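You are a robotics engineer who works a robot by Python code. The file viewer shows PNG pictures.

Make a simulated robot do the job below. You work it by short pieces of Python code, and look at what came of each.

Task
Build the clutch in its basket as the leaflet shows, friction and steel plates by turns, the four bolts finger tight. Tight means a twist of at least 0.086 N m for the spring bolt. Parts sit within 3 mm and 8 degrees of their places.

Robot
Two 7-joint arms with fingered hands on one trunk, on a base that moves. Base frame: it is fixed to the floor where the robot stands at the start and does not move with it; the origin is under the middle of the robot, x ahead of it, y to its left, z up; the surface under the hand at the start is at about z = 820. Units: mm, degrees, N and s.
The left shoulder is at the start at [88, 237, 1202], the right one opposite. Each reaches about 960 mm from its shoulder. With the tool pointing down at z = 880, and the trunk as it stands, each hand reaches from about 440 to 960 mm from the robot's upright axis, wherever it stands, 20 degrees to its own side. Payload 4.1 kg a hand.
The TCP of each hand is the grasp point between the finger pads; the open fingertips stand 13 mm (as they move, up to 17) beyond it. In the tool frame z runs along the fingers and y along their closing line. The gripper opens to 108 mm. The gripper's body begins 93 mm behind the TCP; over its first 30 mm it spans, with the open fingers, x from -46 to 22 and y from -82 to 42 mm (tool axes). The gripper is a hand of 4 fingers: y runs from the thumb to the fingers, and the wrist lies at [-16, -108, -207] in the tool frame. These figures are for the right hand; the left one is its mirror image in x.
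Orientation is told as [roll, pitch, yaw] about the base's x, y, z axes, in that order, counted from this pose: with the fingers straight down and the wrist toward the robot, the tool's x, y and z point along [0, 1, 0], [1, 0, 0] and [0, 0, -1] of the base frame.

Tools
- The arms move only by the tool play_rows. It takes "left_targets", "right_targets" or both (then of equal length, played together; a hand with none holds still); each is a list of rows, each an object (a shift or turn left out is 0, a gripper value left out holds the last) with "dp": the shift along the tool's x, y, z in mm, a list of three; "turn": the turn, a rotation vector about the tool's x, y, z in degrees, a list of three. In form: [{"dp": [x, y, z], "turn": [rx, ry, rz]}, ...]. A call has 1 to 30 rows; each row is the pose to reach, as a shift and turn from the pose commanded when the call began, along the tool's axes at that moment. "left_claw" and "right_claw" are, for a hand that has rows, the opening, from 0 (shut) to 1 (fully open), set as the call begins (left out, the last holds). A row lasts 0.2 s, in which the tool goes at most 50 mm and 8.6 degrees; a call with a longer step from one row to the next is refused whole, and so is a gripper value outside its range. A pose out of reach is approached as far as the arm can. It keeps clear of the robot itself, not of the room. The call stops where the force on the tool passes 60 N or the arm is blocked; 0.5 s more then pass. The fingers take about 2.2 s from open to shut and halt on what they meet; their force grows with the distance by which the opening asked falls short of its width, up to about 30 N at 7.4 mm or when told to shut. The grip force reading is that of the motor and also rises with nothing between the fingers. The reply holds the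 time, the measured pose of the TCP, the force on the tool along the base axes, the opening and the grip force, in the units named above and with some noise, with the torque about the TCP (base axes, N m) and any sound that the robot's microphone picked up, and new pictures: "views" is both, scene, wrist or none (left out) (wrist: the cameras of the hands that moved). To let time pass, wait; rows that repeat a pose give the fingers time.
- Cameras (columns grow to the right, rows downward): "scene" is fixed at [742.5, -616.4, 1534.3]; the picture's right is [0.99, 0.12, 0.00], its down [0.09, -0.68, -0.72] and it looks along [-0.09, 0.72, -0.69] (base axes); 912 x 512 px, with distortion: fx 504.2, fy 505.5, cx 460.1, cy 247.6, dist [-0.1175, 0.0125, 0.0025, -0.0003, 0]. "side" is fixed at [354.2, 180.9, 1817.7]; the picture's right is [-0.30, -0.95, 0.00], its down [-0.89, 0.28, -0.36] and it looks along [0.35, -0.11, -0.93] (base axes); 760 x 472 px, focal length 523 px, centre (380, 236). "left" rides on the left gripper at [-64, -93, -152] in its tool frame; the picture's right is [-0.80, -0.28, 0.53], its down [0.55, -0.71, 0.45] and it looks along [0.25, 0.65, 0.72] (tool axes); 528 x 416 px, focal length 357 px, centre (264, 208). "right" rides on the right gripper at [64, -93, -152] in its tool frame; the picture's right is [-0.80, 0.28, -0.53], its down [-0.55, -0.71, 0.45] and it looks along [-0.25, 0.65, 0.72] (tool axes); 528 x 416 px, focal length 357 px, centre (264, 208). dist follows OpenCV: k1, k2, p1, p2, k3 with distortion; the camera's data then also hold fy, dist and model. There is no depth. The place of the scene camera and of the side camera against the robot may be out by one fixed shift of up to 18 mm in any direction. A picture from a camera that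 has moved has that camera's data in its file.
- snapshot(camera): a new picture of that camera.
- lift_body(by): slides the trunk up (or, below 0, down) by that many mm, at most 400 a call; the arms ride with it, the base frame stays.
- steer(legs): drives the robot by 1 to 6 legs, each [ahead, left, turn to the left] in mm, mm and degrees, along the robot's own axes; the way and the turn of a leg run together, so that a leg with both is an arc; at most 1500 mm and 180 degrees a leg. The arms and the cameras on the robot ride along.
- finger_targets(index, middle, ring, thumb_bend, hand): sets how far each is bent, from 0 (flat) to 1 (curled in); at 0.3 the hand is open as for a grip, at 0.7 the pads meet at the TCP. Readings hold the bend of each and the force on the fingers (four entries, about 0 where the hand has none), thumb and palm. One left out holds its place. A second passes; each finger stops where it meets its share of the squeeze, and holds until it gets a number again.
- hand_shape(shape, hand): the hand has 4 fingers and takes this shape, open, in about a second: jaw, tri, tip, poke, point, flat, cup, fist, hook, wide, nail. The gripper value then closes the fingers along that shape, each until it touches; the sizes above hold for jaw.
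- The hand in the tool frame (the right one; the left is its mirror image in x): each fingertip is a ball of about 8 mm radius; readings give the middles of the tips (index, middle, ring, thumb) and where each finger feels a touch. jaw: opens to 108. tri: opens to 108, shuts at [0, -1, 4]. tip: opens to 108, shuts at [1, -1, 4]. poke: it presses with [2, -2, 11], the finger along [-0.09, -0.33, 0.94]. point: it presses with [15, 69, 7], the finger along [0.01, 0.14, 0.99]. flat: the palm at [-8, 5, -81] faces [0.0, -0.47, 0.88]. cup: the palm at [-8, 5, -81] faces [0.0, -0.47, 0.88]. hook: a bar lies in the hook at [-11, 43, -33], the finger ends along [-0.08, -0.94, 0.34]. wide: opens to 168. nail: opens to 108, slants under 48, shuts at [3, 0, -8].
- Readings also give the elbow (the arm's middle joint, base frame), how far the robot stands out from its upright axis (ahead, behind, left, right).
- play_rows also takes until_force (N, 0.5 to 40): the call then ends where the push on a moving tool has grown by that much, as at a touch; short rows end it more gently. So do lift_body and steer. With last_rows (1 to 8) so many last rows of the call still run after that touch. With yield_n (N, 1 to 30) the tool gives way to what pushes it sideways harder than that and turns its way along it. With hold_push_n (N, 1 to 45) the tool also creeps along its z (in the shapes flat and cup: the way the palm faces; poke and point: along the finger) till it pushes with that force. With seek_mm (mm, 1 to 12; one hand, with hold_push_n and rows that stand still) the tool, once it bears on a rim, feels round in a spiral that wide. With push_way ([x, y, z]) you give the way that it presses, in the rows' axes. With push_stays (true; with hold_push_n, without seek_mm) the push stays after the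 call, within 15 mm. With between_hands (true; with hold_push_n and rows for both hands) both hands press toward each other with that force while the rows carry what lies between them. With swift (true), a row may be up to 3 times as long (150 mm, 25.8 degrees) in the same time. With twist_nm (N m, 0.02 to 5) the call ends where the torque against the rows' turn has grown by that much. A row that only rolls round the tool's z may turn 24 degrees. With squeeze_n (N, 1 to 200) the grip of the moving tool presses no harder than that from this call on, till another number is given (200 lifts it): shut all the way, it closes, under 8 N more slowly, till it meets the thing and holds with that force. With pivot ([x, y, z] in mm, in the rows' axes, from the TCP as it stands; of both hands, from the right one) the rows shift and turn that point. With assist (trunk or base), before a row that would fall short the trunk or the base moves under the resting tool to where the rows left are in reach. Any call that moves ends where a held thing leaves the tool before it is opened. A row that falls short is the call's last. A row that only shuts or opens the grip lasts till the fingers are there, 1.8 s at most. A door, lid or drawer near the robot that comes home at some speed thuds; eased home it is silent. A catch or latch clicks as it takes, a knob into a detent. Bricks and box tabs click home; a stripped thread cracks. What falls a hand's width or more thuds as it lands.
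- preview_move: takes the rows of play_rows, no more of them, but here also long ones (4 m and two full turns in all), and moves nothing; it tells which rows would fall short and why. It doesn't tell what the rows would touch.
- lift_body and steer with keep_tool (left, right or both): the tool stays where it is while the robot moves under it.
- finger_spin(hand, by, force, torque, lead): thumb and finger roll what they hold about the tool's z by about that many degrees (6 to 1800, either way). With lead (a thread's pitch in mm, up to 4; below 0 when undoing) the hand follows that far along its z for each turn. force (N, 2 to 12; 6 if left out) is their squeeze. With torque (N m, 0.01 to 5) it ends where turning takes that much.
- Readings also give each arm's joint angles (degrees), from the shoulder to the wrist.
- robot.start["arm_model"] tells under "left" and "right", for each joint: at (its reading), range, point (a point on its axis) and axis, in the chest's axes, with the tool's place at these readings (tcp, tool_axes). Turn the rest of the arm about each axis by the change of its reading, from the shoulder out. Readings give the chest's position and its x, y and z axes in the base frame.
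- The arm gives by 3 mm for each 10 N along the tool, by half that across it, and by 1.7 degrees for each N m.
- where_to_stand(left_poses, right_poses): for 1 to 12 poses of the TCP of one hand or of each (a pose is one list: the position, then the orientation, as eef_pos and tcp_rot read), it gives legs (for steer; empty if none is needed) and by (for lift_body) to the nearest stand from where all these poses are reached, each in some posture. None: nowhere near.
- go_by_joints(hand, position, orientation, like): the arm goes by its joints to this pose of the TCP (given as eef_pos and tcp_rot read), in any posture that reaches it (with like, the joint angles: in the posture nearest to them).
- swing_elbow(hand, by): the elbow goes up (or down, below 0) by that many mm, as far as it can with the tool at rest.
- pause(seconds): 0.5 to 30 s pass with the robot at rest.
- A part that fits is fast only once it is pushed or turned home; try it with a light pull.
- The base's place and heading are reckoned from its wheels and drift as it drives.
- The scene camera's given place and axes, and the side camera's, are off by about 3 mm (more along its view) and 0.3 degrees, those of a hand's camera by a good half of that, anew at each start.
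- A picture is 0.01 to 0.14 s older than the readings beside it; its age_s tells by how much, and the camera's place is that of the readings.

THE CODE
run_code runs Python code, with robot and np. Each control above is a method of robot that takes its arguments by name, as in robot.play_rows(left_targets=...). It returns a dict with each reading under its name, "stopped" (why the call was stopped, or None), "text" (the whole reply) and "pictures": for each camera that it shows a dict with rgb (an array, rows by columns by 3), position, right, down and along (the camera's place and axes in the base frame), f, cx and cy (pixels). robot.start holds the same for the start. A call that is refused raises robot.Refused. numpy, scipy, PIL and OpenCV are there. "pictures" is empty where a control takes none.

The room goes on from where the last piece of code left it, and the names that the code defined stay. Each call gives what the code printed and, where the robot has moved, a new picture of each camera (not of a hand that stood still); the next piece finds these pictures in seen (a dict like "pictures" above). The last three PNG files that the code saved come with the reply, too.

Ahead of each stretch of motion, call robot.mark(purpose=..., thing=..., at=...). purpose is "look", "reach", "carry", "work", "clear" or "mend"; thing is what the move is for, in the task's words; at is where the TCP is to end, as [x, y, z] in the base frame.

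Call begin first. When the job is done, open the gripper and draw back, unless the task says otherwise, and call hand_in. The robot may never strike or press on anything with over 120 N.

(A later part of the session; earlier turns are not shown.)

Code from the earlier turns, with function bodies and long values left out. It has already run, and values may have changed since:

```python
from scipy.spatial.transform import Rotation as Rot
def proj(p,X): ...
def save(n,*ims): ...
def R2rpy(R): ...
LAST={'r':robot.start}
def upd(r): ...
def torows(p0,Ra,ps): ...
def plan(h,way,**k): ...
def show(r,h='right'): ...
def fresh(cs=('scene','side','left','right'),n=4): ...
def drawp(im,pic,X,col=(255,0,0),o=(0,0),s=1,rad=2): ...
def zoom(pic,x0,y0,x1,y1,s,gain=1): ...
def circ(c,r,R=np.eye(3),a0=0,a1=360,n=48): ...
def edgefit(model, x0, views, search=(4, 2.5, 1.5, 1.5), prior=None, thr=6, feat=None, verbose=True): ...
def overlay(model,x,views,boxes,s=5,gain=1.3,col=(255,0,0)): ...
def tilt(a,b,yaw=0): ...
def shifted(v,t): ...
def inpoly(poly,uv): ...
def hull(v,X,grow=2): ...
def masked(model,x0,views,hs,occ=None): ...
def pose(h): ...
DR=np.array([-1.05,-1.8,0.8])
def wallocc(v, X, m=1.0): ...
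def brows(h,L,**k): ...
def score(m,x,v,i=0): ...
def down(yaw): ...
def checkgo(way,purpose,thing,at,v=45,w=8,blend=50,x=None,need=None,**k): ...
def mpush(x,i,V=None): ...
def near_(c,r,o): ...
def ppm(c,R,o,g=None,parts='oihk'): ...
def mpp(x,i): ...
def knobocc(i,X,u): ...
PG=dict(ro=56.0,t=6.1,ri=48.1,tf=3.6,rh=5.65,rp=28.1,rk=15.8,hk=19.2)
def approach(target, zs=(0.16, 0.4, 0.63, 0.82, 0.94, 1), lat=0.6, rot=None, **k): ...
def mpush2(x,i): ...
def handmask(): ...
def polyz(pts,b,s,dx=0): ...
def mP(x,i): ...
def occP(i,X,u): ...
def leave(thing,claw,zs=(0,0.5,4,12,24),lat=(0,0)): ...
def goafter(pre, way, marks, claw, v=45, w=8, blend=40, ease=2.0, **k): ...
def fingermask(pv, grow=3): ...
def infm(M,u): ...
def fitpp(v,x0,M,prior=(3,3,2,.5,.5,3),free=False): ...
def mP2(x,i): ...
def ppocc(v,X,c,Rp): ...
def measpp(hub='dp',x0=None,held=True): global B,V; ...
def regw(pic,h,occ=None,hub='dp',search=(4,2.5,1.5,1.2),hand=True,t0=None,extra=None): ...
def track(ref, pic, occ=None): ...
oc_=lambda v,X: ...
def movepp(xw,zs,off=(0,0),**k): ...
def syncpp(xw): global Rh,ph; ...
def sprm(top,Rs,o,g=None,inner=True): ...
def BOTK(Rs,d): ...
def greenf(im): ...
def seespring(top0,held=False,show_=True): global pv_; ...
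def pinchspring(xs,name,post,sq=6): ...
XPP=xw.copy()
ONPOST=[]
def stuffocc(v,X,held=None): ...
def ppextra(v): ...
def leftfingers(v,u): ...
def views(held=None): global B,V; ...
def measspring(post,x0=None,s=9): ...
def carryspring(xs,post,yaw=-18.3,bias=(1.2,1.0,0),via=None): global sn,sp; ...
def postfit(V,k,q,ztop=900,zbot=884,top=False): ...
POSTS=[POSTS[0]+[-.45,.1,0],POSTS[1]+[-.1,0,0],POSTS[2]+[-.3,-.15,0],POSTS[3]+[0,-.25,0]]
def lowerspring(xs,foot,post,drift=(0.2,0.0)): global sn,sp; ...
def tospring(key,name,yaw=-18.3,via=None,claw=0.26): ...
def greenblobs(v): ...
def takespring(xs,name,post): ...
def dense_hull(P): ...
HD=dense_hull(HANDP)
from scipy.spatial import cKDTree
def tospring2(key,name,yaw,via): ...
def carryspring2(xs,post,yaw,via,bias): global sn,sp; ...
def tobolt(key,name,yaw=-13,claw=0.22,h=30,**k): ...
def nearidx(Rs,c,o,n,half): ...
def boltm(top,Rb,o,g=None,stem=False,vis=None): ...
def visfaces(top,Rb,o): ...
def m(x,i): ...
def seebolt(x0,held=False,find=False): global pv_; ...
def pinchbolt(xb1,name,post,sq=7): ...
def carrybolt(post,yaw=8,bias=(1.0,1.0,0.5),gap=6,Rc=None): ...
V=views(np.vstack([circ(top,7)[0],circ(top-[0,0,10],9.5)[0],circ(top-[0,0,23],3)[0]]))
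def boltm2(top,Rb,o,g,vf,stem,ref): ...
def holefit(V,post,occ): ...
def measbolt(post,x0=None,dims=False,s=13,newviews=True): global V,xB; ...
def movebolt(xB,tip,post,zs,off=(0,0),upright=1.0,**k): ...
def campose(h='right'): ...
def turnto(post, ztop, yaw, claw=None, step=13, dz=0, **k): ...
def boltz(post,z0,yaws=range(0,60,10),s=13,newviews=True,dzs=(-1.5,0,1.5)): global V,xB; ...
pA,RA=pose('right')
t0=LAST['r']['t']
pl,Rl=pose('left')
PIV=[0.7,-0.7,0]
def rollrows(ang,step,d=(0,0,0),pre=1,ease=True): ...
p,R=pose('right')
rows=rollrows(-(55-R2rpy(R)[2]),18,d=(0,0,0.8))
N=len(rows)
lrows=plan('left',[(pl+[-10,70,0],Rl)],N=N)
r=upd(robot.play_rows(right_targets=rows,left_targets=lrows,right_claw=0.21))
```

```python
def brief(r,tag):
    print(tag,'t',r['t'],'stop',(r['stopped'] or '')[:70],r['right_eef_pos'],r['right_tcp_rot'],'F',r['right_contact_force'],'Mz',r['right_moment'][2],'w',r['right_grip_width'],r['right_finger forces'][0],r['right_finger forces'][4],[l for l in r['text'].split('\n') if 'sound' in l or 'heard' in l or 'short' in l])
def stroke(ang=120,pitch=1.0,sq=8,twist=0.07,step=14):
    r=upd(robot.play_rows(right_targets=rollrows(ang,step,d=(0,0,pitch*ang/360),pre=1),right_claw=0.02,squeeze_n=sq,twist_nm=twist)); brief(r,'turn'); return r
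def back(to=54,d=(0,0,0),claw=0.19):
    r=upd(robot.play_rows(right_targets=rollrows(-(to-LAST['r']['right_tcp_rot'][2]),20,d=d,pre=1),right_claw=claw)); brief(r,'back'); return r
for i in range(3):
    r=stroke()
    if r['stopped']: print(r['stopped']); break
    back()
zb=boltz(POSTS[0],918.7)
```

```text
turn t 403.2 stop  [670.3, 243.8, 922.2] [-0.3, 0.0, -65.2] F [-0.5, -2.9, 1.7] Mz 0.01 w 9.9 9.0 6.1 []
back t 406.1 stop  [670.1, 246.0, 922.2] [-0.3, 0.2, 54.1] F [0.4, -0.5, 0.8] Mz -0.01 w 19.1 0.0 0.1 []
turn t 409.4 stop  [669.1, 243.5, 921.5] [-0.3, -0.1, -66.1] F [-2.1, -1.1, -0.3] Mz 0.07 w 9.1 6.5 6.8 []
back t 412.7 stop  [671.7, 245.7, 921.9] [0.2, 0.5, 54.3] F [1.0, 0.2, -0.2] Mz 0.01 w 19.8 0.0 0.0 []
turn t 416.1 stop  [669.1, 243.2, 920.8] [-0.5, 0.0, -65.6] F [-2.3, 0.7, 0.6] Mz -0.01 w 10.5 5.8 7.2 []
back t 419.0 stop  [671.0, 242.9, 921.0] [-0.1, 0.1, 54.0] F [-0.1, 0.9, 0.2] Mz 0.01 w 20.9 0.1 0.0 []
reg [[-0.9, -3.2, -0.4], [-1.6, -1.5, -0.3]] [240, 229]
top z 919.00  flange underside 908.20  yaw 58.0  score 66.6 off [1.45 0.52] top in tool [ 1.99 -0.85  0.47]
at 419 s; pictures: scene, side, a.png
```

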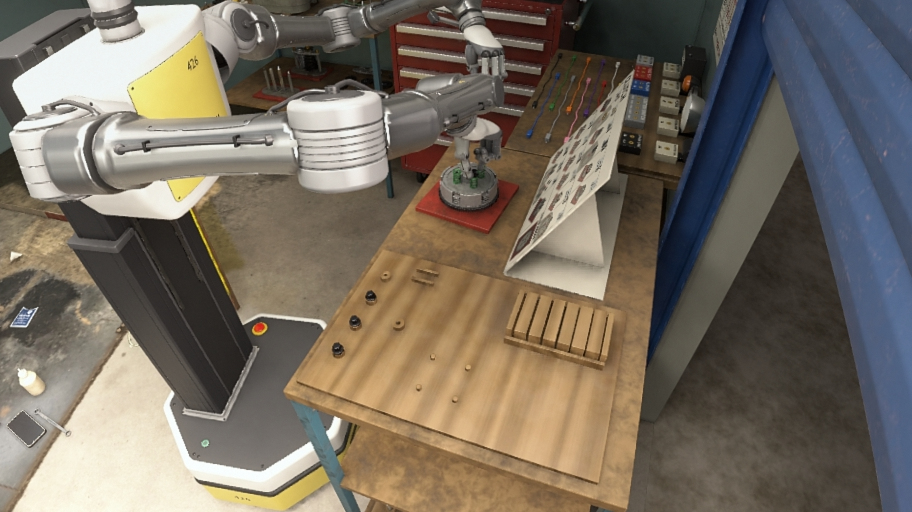

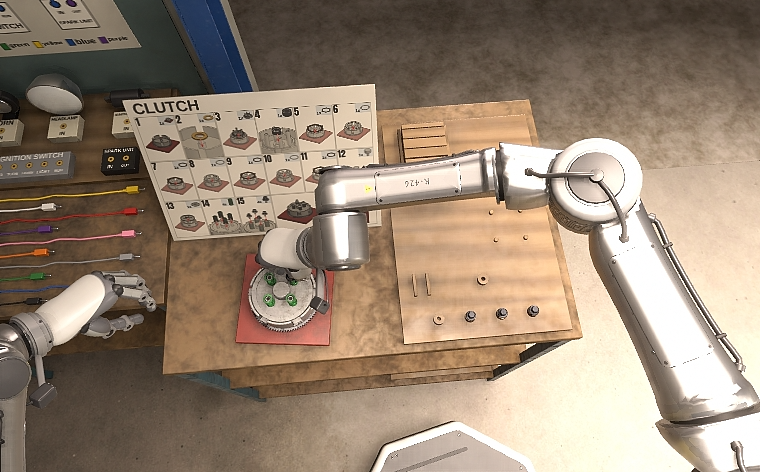

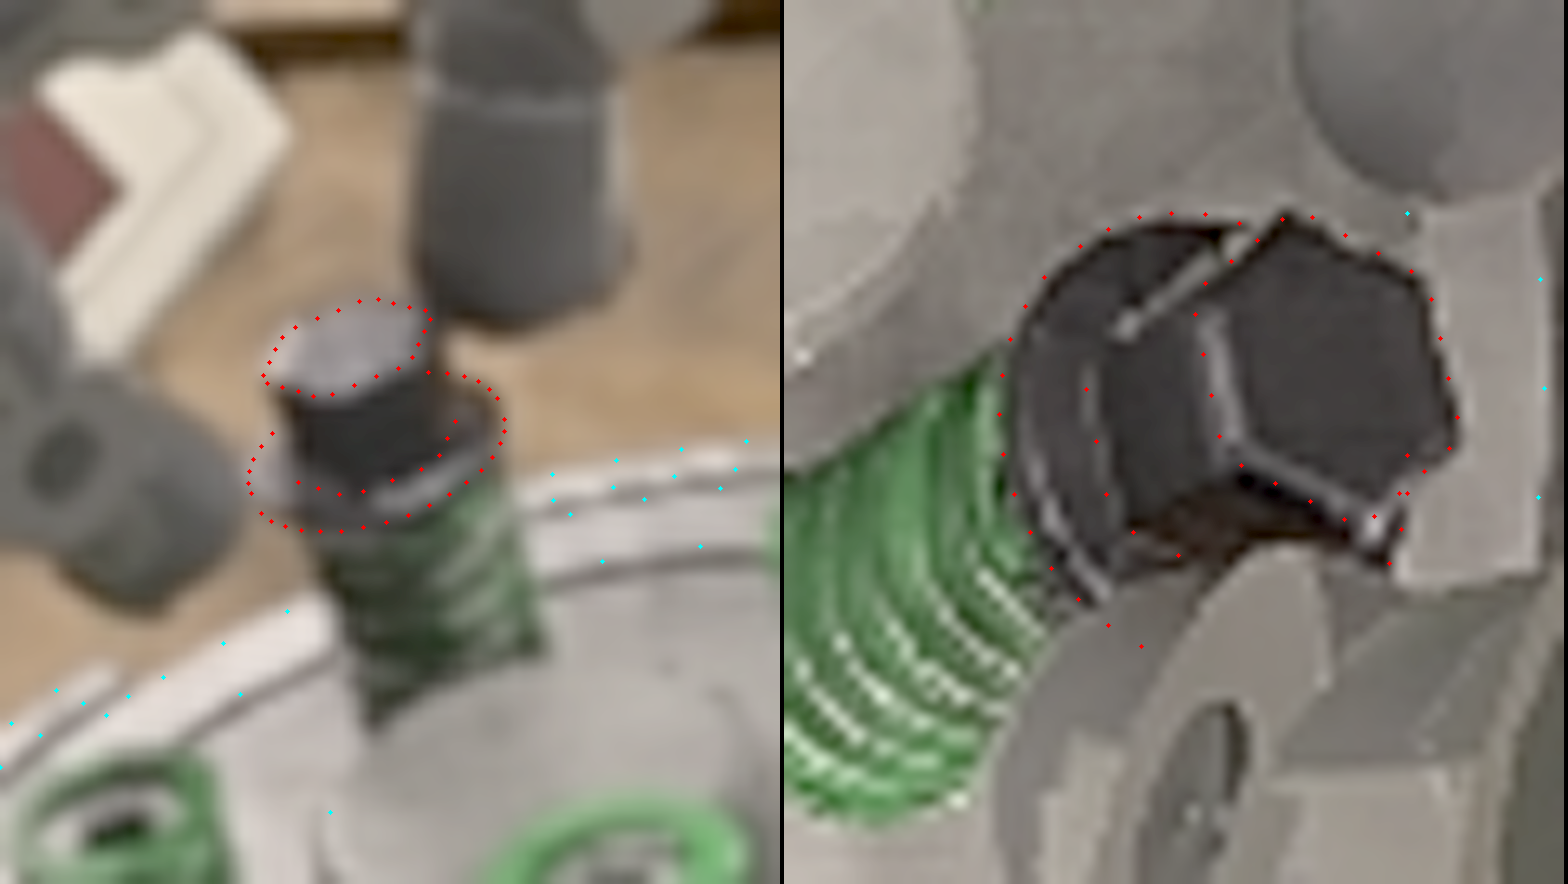

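```python
def quickz(post,z0,off):
    import io,contextlib
    with contextlib.redirect_stdout(io.StringIO()): x=boltz(post+np.r_[off,0],z0,yaws=(5,20,35,50),dzs=(0,))
    p,R=pose('right'); t=R.T@(x[:3]-(p-DR+V[1]['regx'])); print('   bolt top %.2f yaw %.0f'%(x[2],x[3]%60),'off',(x[:2]-post[:2]).round(1),'in tool',t.round(1)); return x,t
zb=np.array(zb); off0=zb[:2]-POSTS[0][:2]; corr=np.zeros(3)
for i in range(9):
    r=stroke(pitch=0.8)
    if r['stopped']: print(r['stopped']); break
    back(d=corr); corr=np.zeros(3)
    if i%3==2: zb,t=quickz(POSTS[0],zb[2]-0.8,off0); corr[2]=np.clip(t[2]-0.5,-.6,.6)
```

```text
turn t 422.5 stop  [668.3, 243.8, 920.5] [-0.6, 0.2, -66.3] F [-2.2, -1.3, 0.7] Mz 0.02 w 8.2 7.3 7.0 []
back t 425.8 stop  [671.4, 246.6, 920.8] [0.3, 0.4, 54.2] F [-0.1, 1.3, 0.8] Mz 0.03 w 21.1 0.1 0.0 []
turn t 429.3 stop  [669.6, 242.5, 920.3] [-0.3, 0.0, -66.0] F [-1.5, -1.6, 0.9] Mz 0.04 w 10.5 6.9 6.6 []
back t 432.3 stop  [671.1, 244.5, 921.1] [0.1, 0.4, 54.3] F [0.4, 0.5, 0.4] Mz 0.0 w 20.9 0.0 0.0 []
turn t 435.8 stop  [669.2, 244.8, 918.9] [-0.7, 0.1, -65.9] F [-3.2, -0.3, 0.3] Mz 0.01 w 9.7 6.5 6.6 []
back t 438.7 stop  [671.4, 244.3, 920.1] [-0.2, 0.1, 54.2] F [-0.2, 0.4, 0.4] Mz -0.01 w 20.7 0.1 0.0 []
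   bolt top 918.07 yaw 60 off [1.5 0.4] in tool [ 2.  -1.8 -0.2]
turn t 442.1 stop  [668.4, 244.2, 919.9] [-0.4, -0.2, -65.9] F [-2.0, -0.2, 0.3] Mz 0.0 w 8.4 6.7 7.9 []
back t 445.2 stop  [671.3, 245.4, 922.2] [0.1, 0.5, 54.0] F [-0.1, -0.3, 0.8] Mz 0.02 w 23.8 0.0 0.1 []
turn t 448.6 stop  [668.8, 242.1, 918.8] [-0.4, 0.0, -66.0] F [-1.0, -0.9, 0.8] Mz 0.0 w 12.7 6.2 6.1 []
back t 451.6 stop  [672.3, 245.2, 920.4] [0.1, 0.5, 54.1] F [0.0, -1.0, 0.1] Mz -0.02 w 20.6 0.0 0.1 []
turn t 454.9 stop  [669.7, 242.5, 920.8] [-0.5, -0.1, -66.1] F [-3.4, -0.5, -0.1] Mz 0.03 w 7.5 5.9 8.4 []
back t 458.0 stop  [670.7, 245.3, 919.7] [0.0, 0.6, 54.3] F [0.3, 0.0, -0.7] Mz 0.01 w 20.9 0.0 0.0 []
   bolt top 916.90 yaw 2 off [1.5 0.4] in tool [ 0.5 -1.3  0.5]
turn t 461.4 stop  [670.4, 243.0, 919.3] [-0.6, 0.1, -65.8] F [-3.0, -1.8, 0.6] Mz 0.05 w 8.9 6.6 6.8 []
back t 464.5 stop  [671.2, 244.7, 918.8] [-0.1, 0.1, 54.0] F [-0.1, 0.5, -0.9] Mz 0.01 w 20.0 0.1 0.0 []
turn t 467.8 stop  [668.7, 243.6, 919.3] [-0.5, 0.0, -66.1] F [-2.6, -1.8, 2.3] Mz 0.08 w 8.7 7.5 7.7 ['heard: pop']
back t 470.9 stop  [671.1, 243.4, 918.4] [-0.1, 0.3, 54.1] F [-0.2, -0.7, 0.0] Mz 0.03 w 20.6 0.0 0.1 []
turn t 474.5 stop stopped in row 11 (right hand): the torque grew by the amount asked; t [665.7, 243.1, 918.7] [-0.7, 0.1, -65.6] F [-6.7, -2.6, -0.3] Mz 0.04 w 10.5 4.2 7.7 []
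stopped in row 11 (right hand): the torque grew by the amount asked; the commanded pose is now the measured one
at 474 s; pictures: scene, right, side, a.png
```

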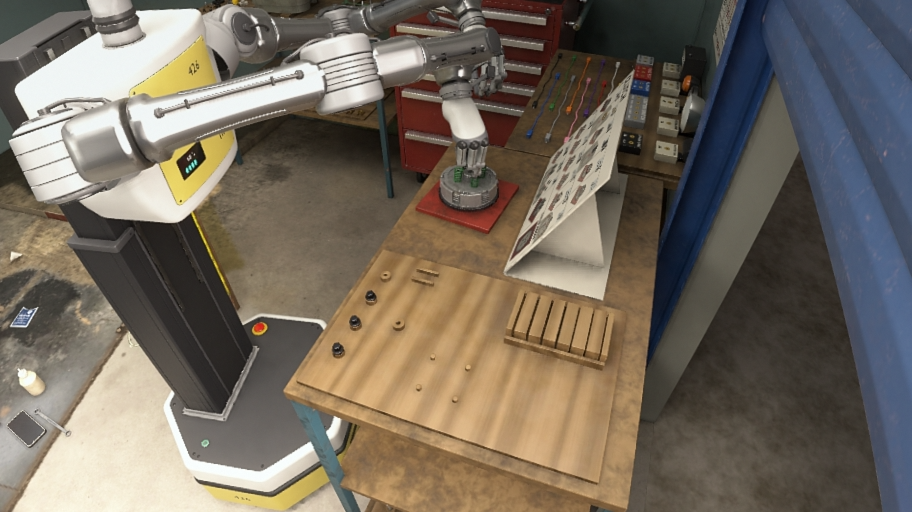

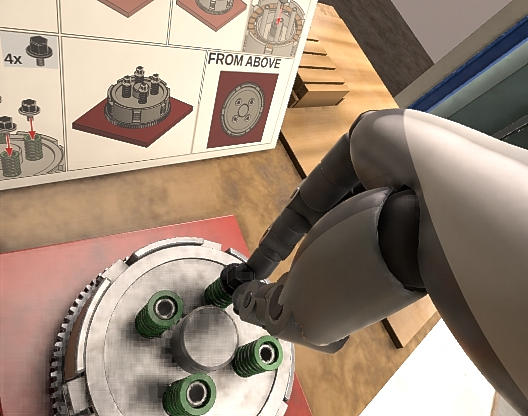

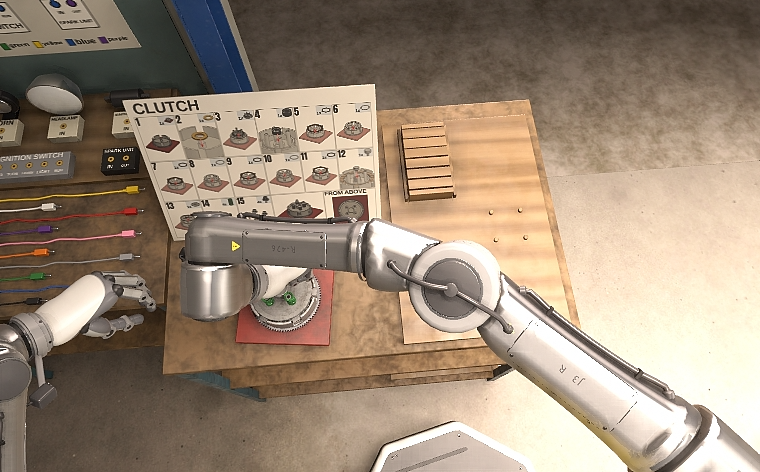

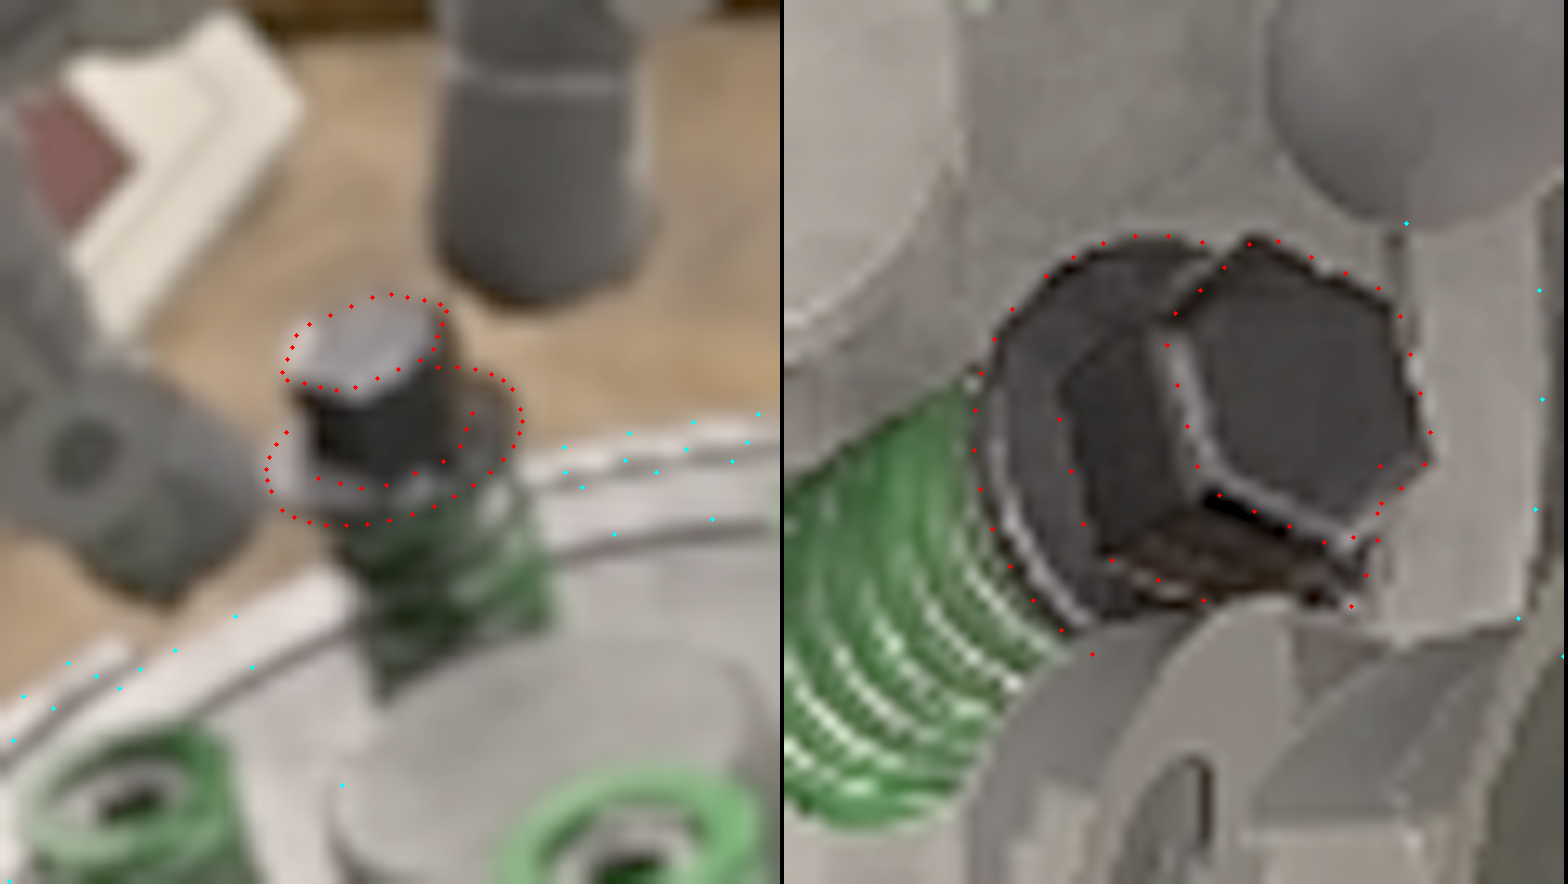

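```python
print(r['text'])
B=fresh(('left','right','scene','side'),n=6)
save('a.png',zoom(B['left'],345,95,500,235,6,1.2),zoom(B['right'],190,235,300,345,7,1.6))
save('b.png',zoom(B['right'],40,225,320,416,5,1.2))
save('c.png',zoom(B['scene'],425,150,515,220,10,1.2),zoom(B['side'],240,255,330,345,8,1.0))
```

```text
t: 474.5
left_eef_pos: [659.8, 483.4, 982.3]
left_tcp_rot: [-10.0, -14.1, -48.5]
left_contact_force: [0.1, 0.5, 0.0]
left_moment: [0.01, 0.02, -0.01]
left_grip_width: 9.8
left_finger_force: 0.1
left_shape: jaw
left_bend: [0.66, 0.66, 0.66, 0.66]
left_finger forces: [0.0, 0.1, 0.1, 0.0, 0.0, 0.0]
left_fingertips: [[-8.7, 12.3, 4.4], [10.0, 12.6, 5.1], [27.0, 14.7, -0.3], [0.2, -14.0, 2.3]]
left_joint angles: [20.3, 68.0, 1.9, 102.4, 105.8, -73.6, -25.5]
left_elbow: [268.7, 645.2, 1053.1]
right_eef_pos: [665.7, 243.1, 918.7]
right_tcp_rot: [-0.7, 0.1, -65.6]
right_contact_force: [-6.7, -2.6, -0.3]
right_moment: [-0.04, 0.01, 0.04]
right_grip_width: 10.5
right_finger_force: 8.1
right_shape: tip
right_bend: [0.7, 1.0, 1.0, 0.67]
right_finger forces: [4.2, 0.1, 0.0, 0.1, 7.7, 0.0]
right_fingertips: [[0.8, 9.6, 2.9], [-8.9, -3.2, -62.9], [-26.1, -4.0, -70.8], [1.5, -10.6, 2.5]]
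right_touch: [[3.5, 3.7, 3.0], -, -, [5.7, -6.8, 2.6]]
right_joint angles: [104.5, -7.3, -95.2, 40.2, -93.3, 101.8, -50.5]
right_elbow: [492.0, 35.0, 1214.4]
right joints allow a turn about the tool's z of: [20.0, -120.0]
trunk travel left (down, up): [-676.0, 264.0]
robot x, y, heading: [77.2, 59.9, 0.1]
stands out: [648.0, 289.0, 667.0, 320.0]
chest position: [79.4, 64.3, 1169.7]
chest axes: [[1.0, 0.0011, -0.0031], [-0.0012, 1.0, -0.0027], [0.0031, 0.0027, 1.0]]
stopped in row 11 (right hand): the torque grew by the amount asked; the commanded pose is now the measured one
at 474 s; pictures: a.png, b.png, c.png
```

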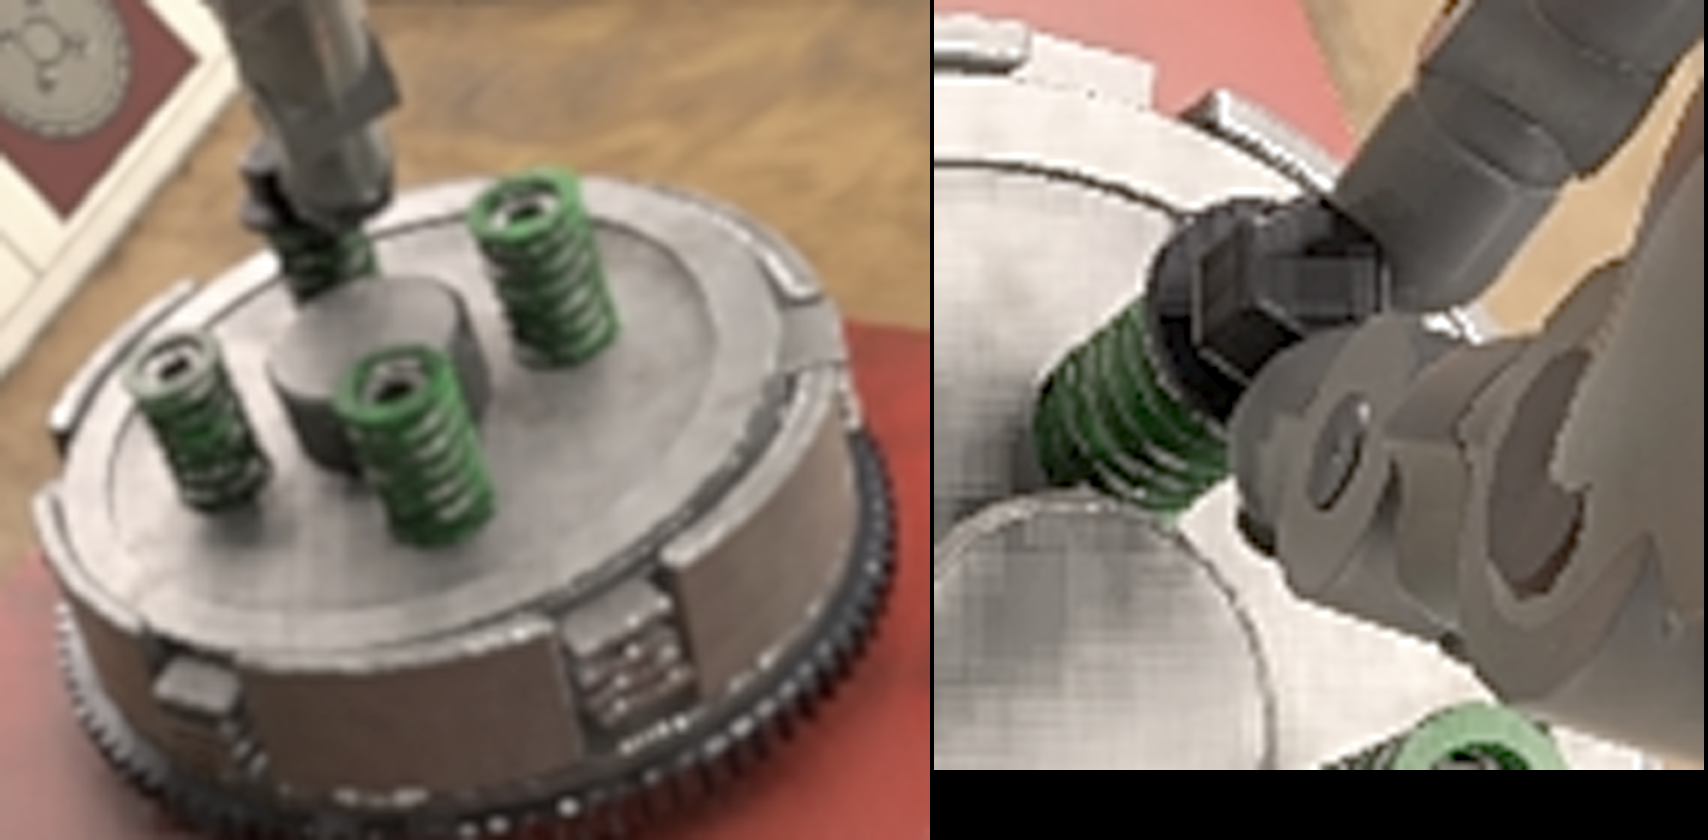

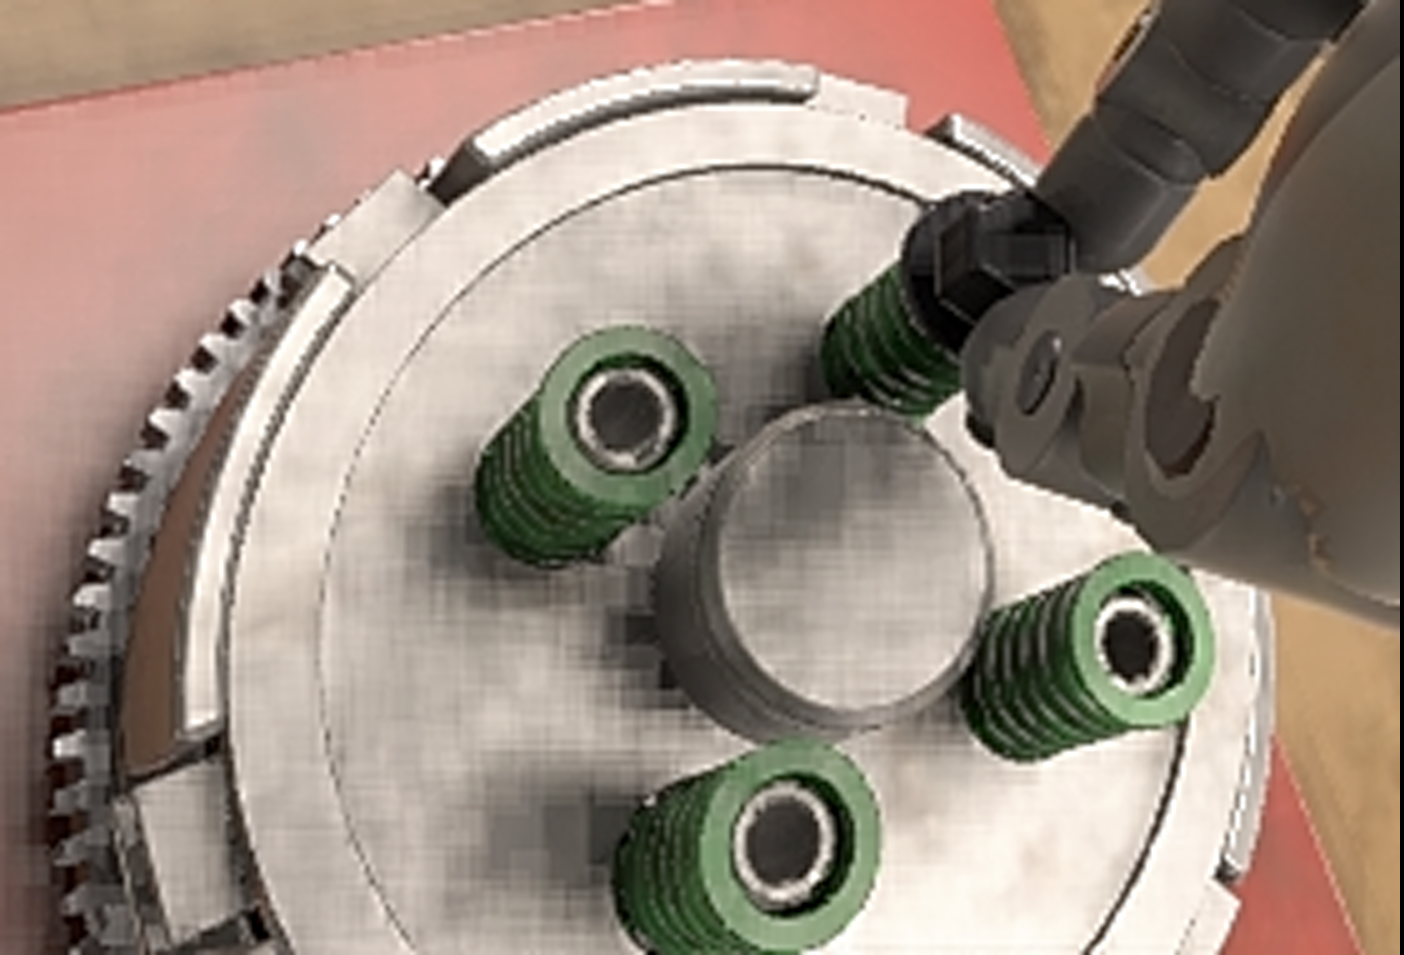

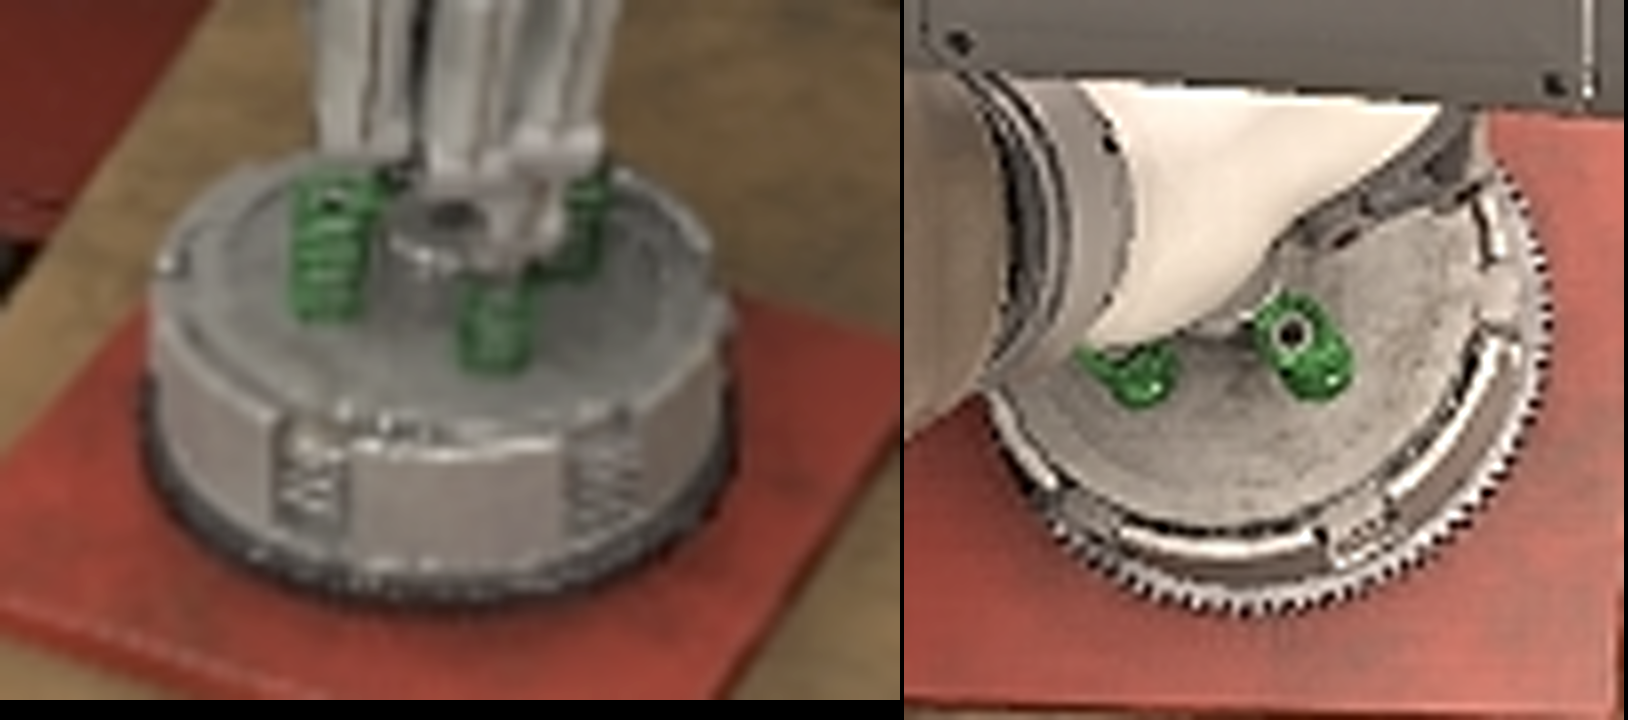

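```python
VOLD=list(V)
occ0=lambda v,X:stuffocc(v,X)
VN=[regw(B['left'],'left',occ0,hub='',t0=np.array([-.8,-3.1,-.3])),regw(B['right'],'right',occ0,hub='',t0=np.array([-1.8,-2.5,-.5]))]; print([v['regx'].round(2) for v in VN])
FM=fingermask(B['right'])
def fitplate(Vs,FMs,x0):
    def m(x,i): return ppm(x[:3],tilt(x[3],x[4],x0[5]),Vs[i]['position'],PG,'oik')
    def oc(i,X,u):
        v=Vs[i]; b=wallocc(v,X+[0,0,1.5])
        for q,rr,zt in ONPOST: b|=inpoly(hull(v,np.vstack([circ([q[0],q[1],zt+(12 if q is POSTS[0] else 0)],rr+1)[0],circ([q[0],q[1],877],8.2)[0]]),2),u)
        return b|(infm(FMs[i],u) if FMs[i] is not None else False)
    mm=masked(m,x0[:5],Vs,['x','x'],oc); best=None
    for dz in (0,1.5,3):
        x=edgefit(mm,x0[:5]+[0,0,dz,0,0],Vs,search=(4,2.5,1.5,1.2),prior=(3,3,3,3,3),verbose=False); sc_=sum(score(mm,x,v,i) for i,v in enumerate(Vs)); print(x.round(2),round(sc_,1))
        if best is None or sc_>best[0]: best=(sc_,x)
    return best[1],mm
x,mm=fitplate(VN,[None,FM],XPP)
ims=overlay(mm,x,VN,[(345,110,500,240),(40,225,320,416)],5,1.0); ims[1]=overlay(lambda x,i:mm(x,1),x,VN[1:],[(40,225,320,416)],3.2,1.0)[0]
drawp(ims[0],VN[0],VN[0]['regpts'],(0,255,255),(345,110),5,1); drawp(ims[1],VN[1],VN[1]['regpts'],(0,255,255),(40,225),3.2,1)
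save('a.png',*ims)
save('b.png',zoom(VOLD[0],345,110,500,240,5.4,1.0),zoom(VN[0],345,110,500,240,5.4,1.0)); print(XPP)
```

```text
[array([-0.5 , -3.65, -1.28]), array([-2.17, -2.16,  0.39])]
[656.75 269.31 875.03  -2.48   4.1 ] 61.1
[656.74 269.3  875.04  -2.49   4.14] 61.3
[656.75 269.3  875.03  -2.46   4.11] 61.5
[654.89438093 268.71240381 873.65962699  -0.13750334  -0.00598376 -17.91369721]
at 474 s; pictures: a.png, b.png
```

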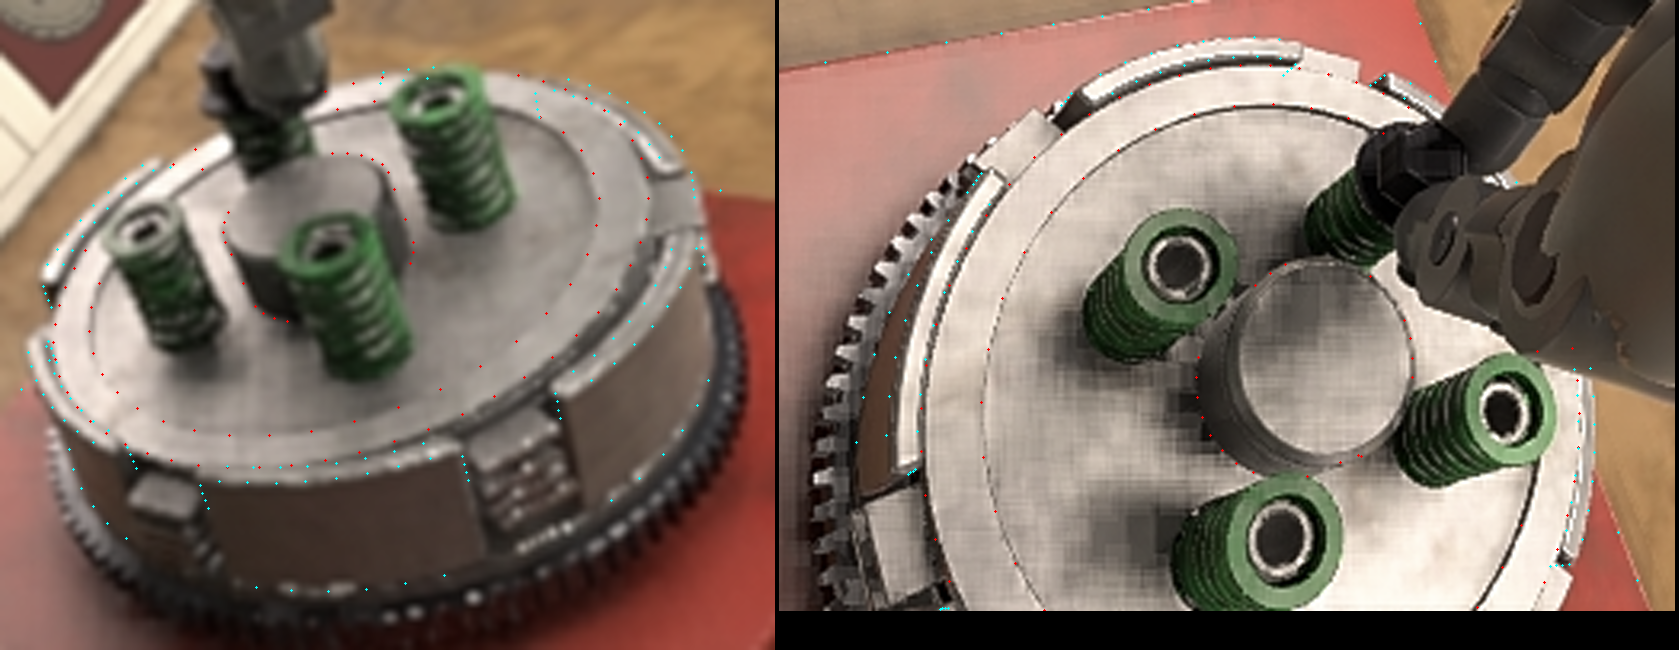

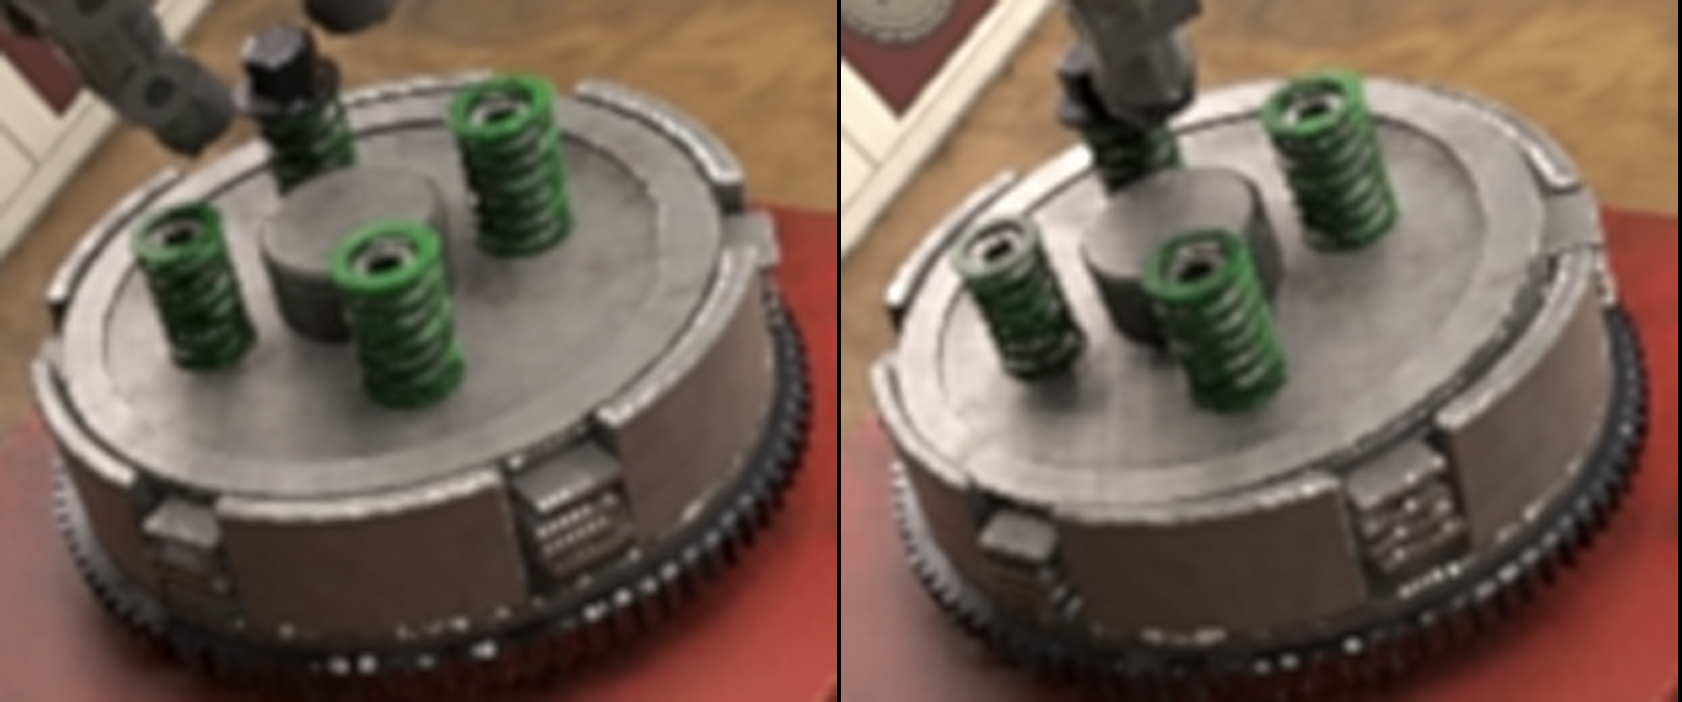

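```python
robot.mark(purpose='mend',thing='hub',at=[667,243.5,918.7])
r=brows('right',[[0,0,0],[0.7,0.1,0],[1.5,0.2,0]],claw=0.21); print(r['text'].split('chest axes')[1])
B=fresh(('left','right'),n=6)
VN=[regw(B['left'],'left',occ0,hub='',t0=np.array([-.8,-3.1,-.3])),regw(B['right'],'right',occ0,hub='',t0=np.array([-1.8,-2.5,-.5]))]; print([v['regx'].round(2) for v in VN])
FM=fingermask(B['right']); x,mm=fitplate(VN,[None,FM],XPP); print(XPP)
save('b.png',zoom(VOLD[0],345,110,500,240,5.4,1.0),zoom(VN[0],345,110,500,240,5.4,1.0))
save('a.png',overlay(lambda x,i:mm(x,1),x,VN[1:],[(40,225,320,416)],5,1.1)[0])
```

```text
t 476.8 stop None | right [668.9, 243.4, 918.3] [-0.8, 0.1, -65.6] F [-0.8, 0.7, 0.2] M [0.04, 0.0, 0.02] w 24.2 gf 0.0 [0.0, 0.0, 0.0, 0.0, 0.0, 0.1]
    ["right joints allow a turn about the tool's z of: [10.0, -120.0]"]
: [[1.0, 0.001, -0.004], [-0.001, 1.0, -0.0032], [0.0039, 0.0032, 1.0]]
[array([-1.35, -3.02, -0.13]), array([-1.63, -2.56, -1.87])]
[655.35 268.57 873.68   0.18  -0.35] 57.3
[655.36 268.57 873.68   0.17  -0.36] 57.2
[655.35 268.57 873.67   0.17  -0.35] 57.2
[654.89438093 268.71240381 873.65962699  -0.13750334  -0.00598376 -17.91369721]
at 477 s; pictures: scene, right, side, b.png, a.png
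```

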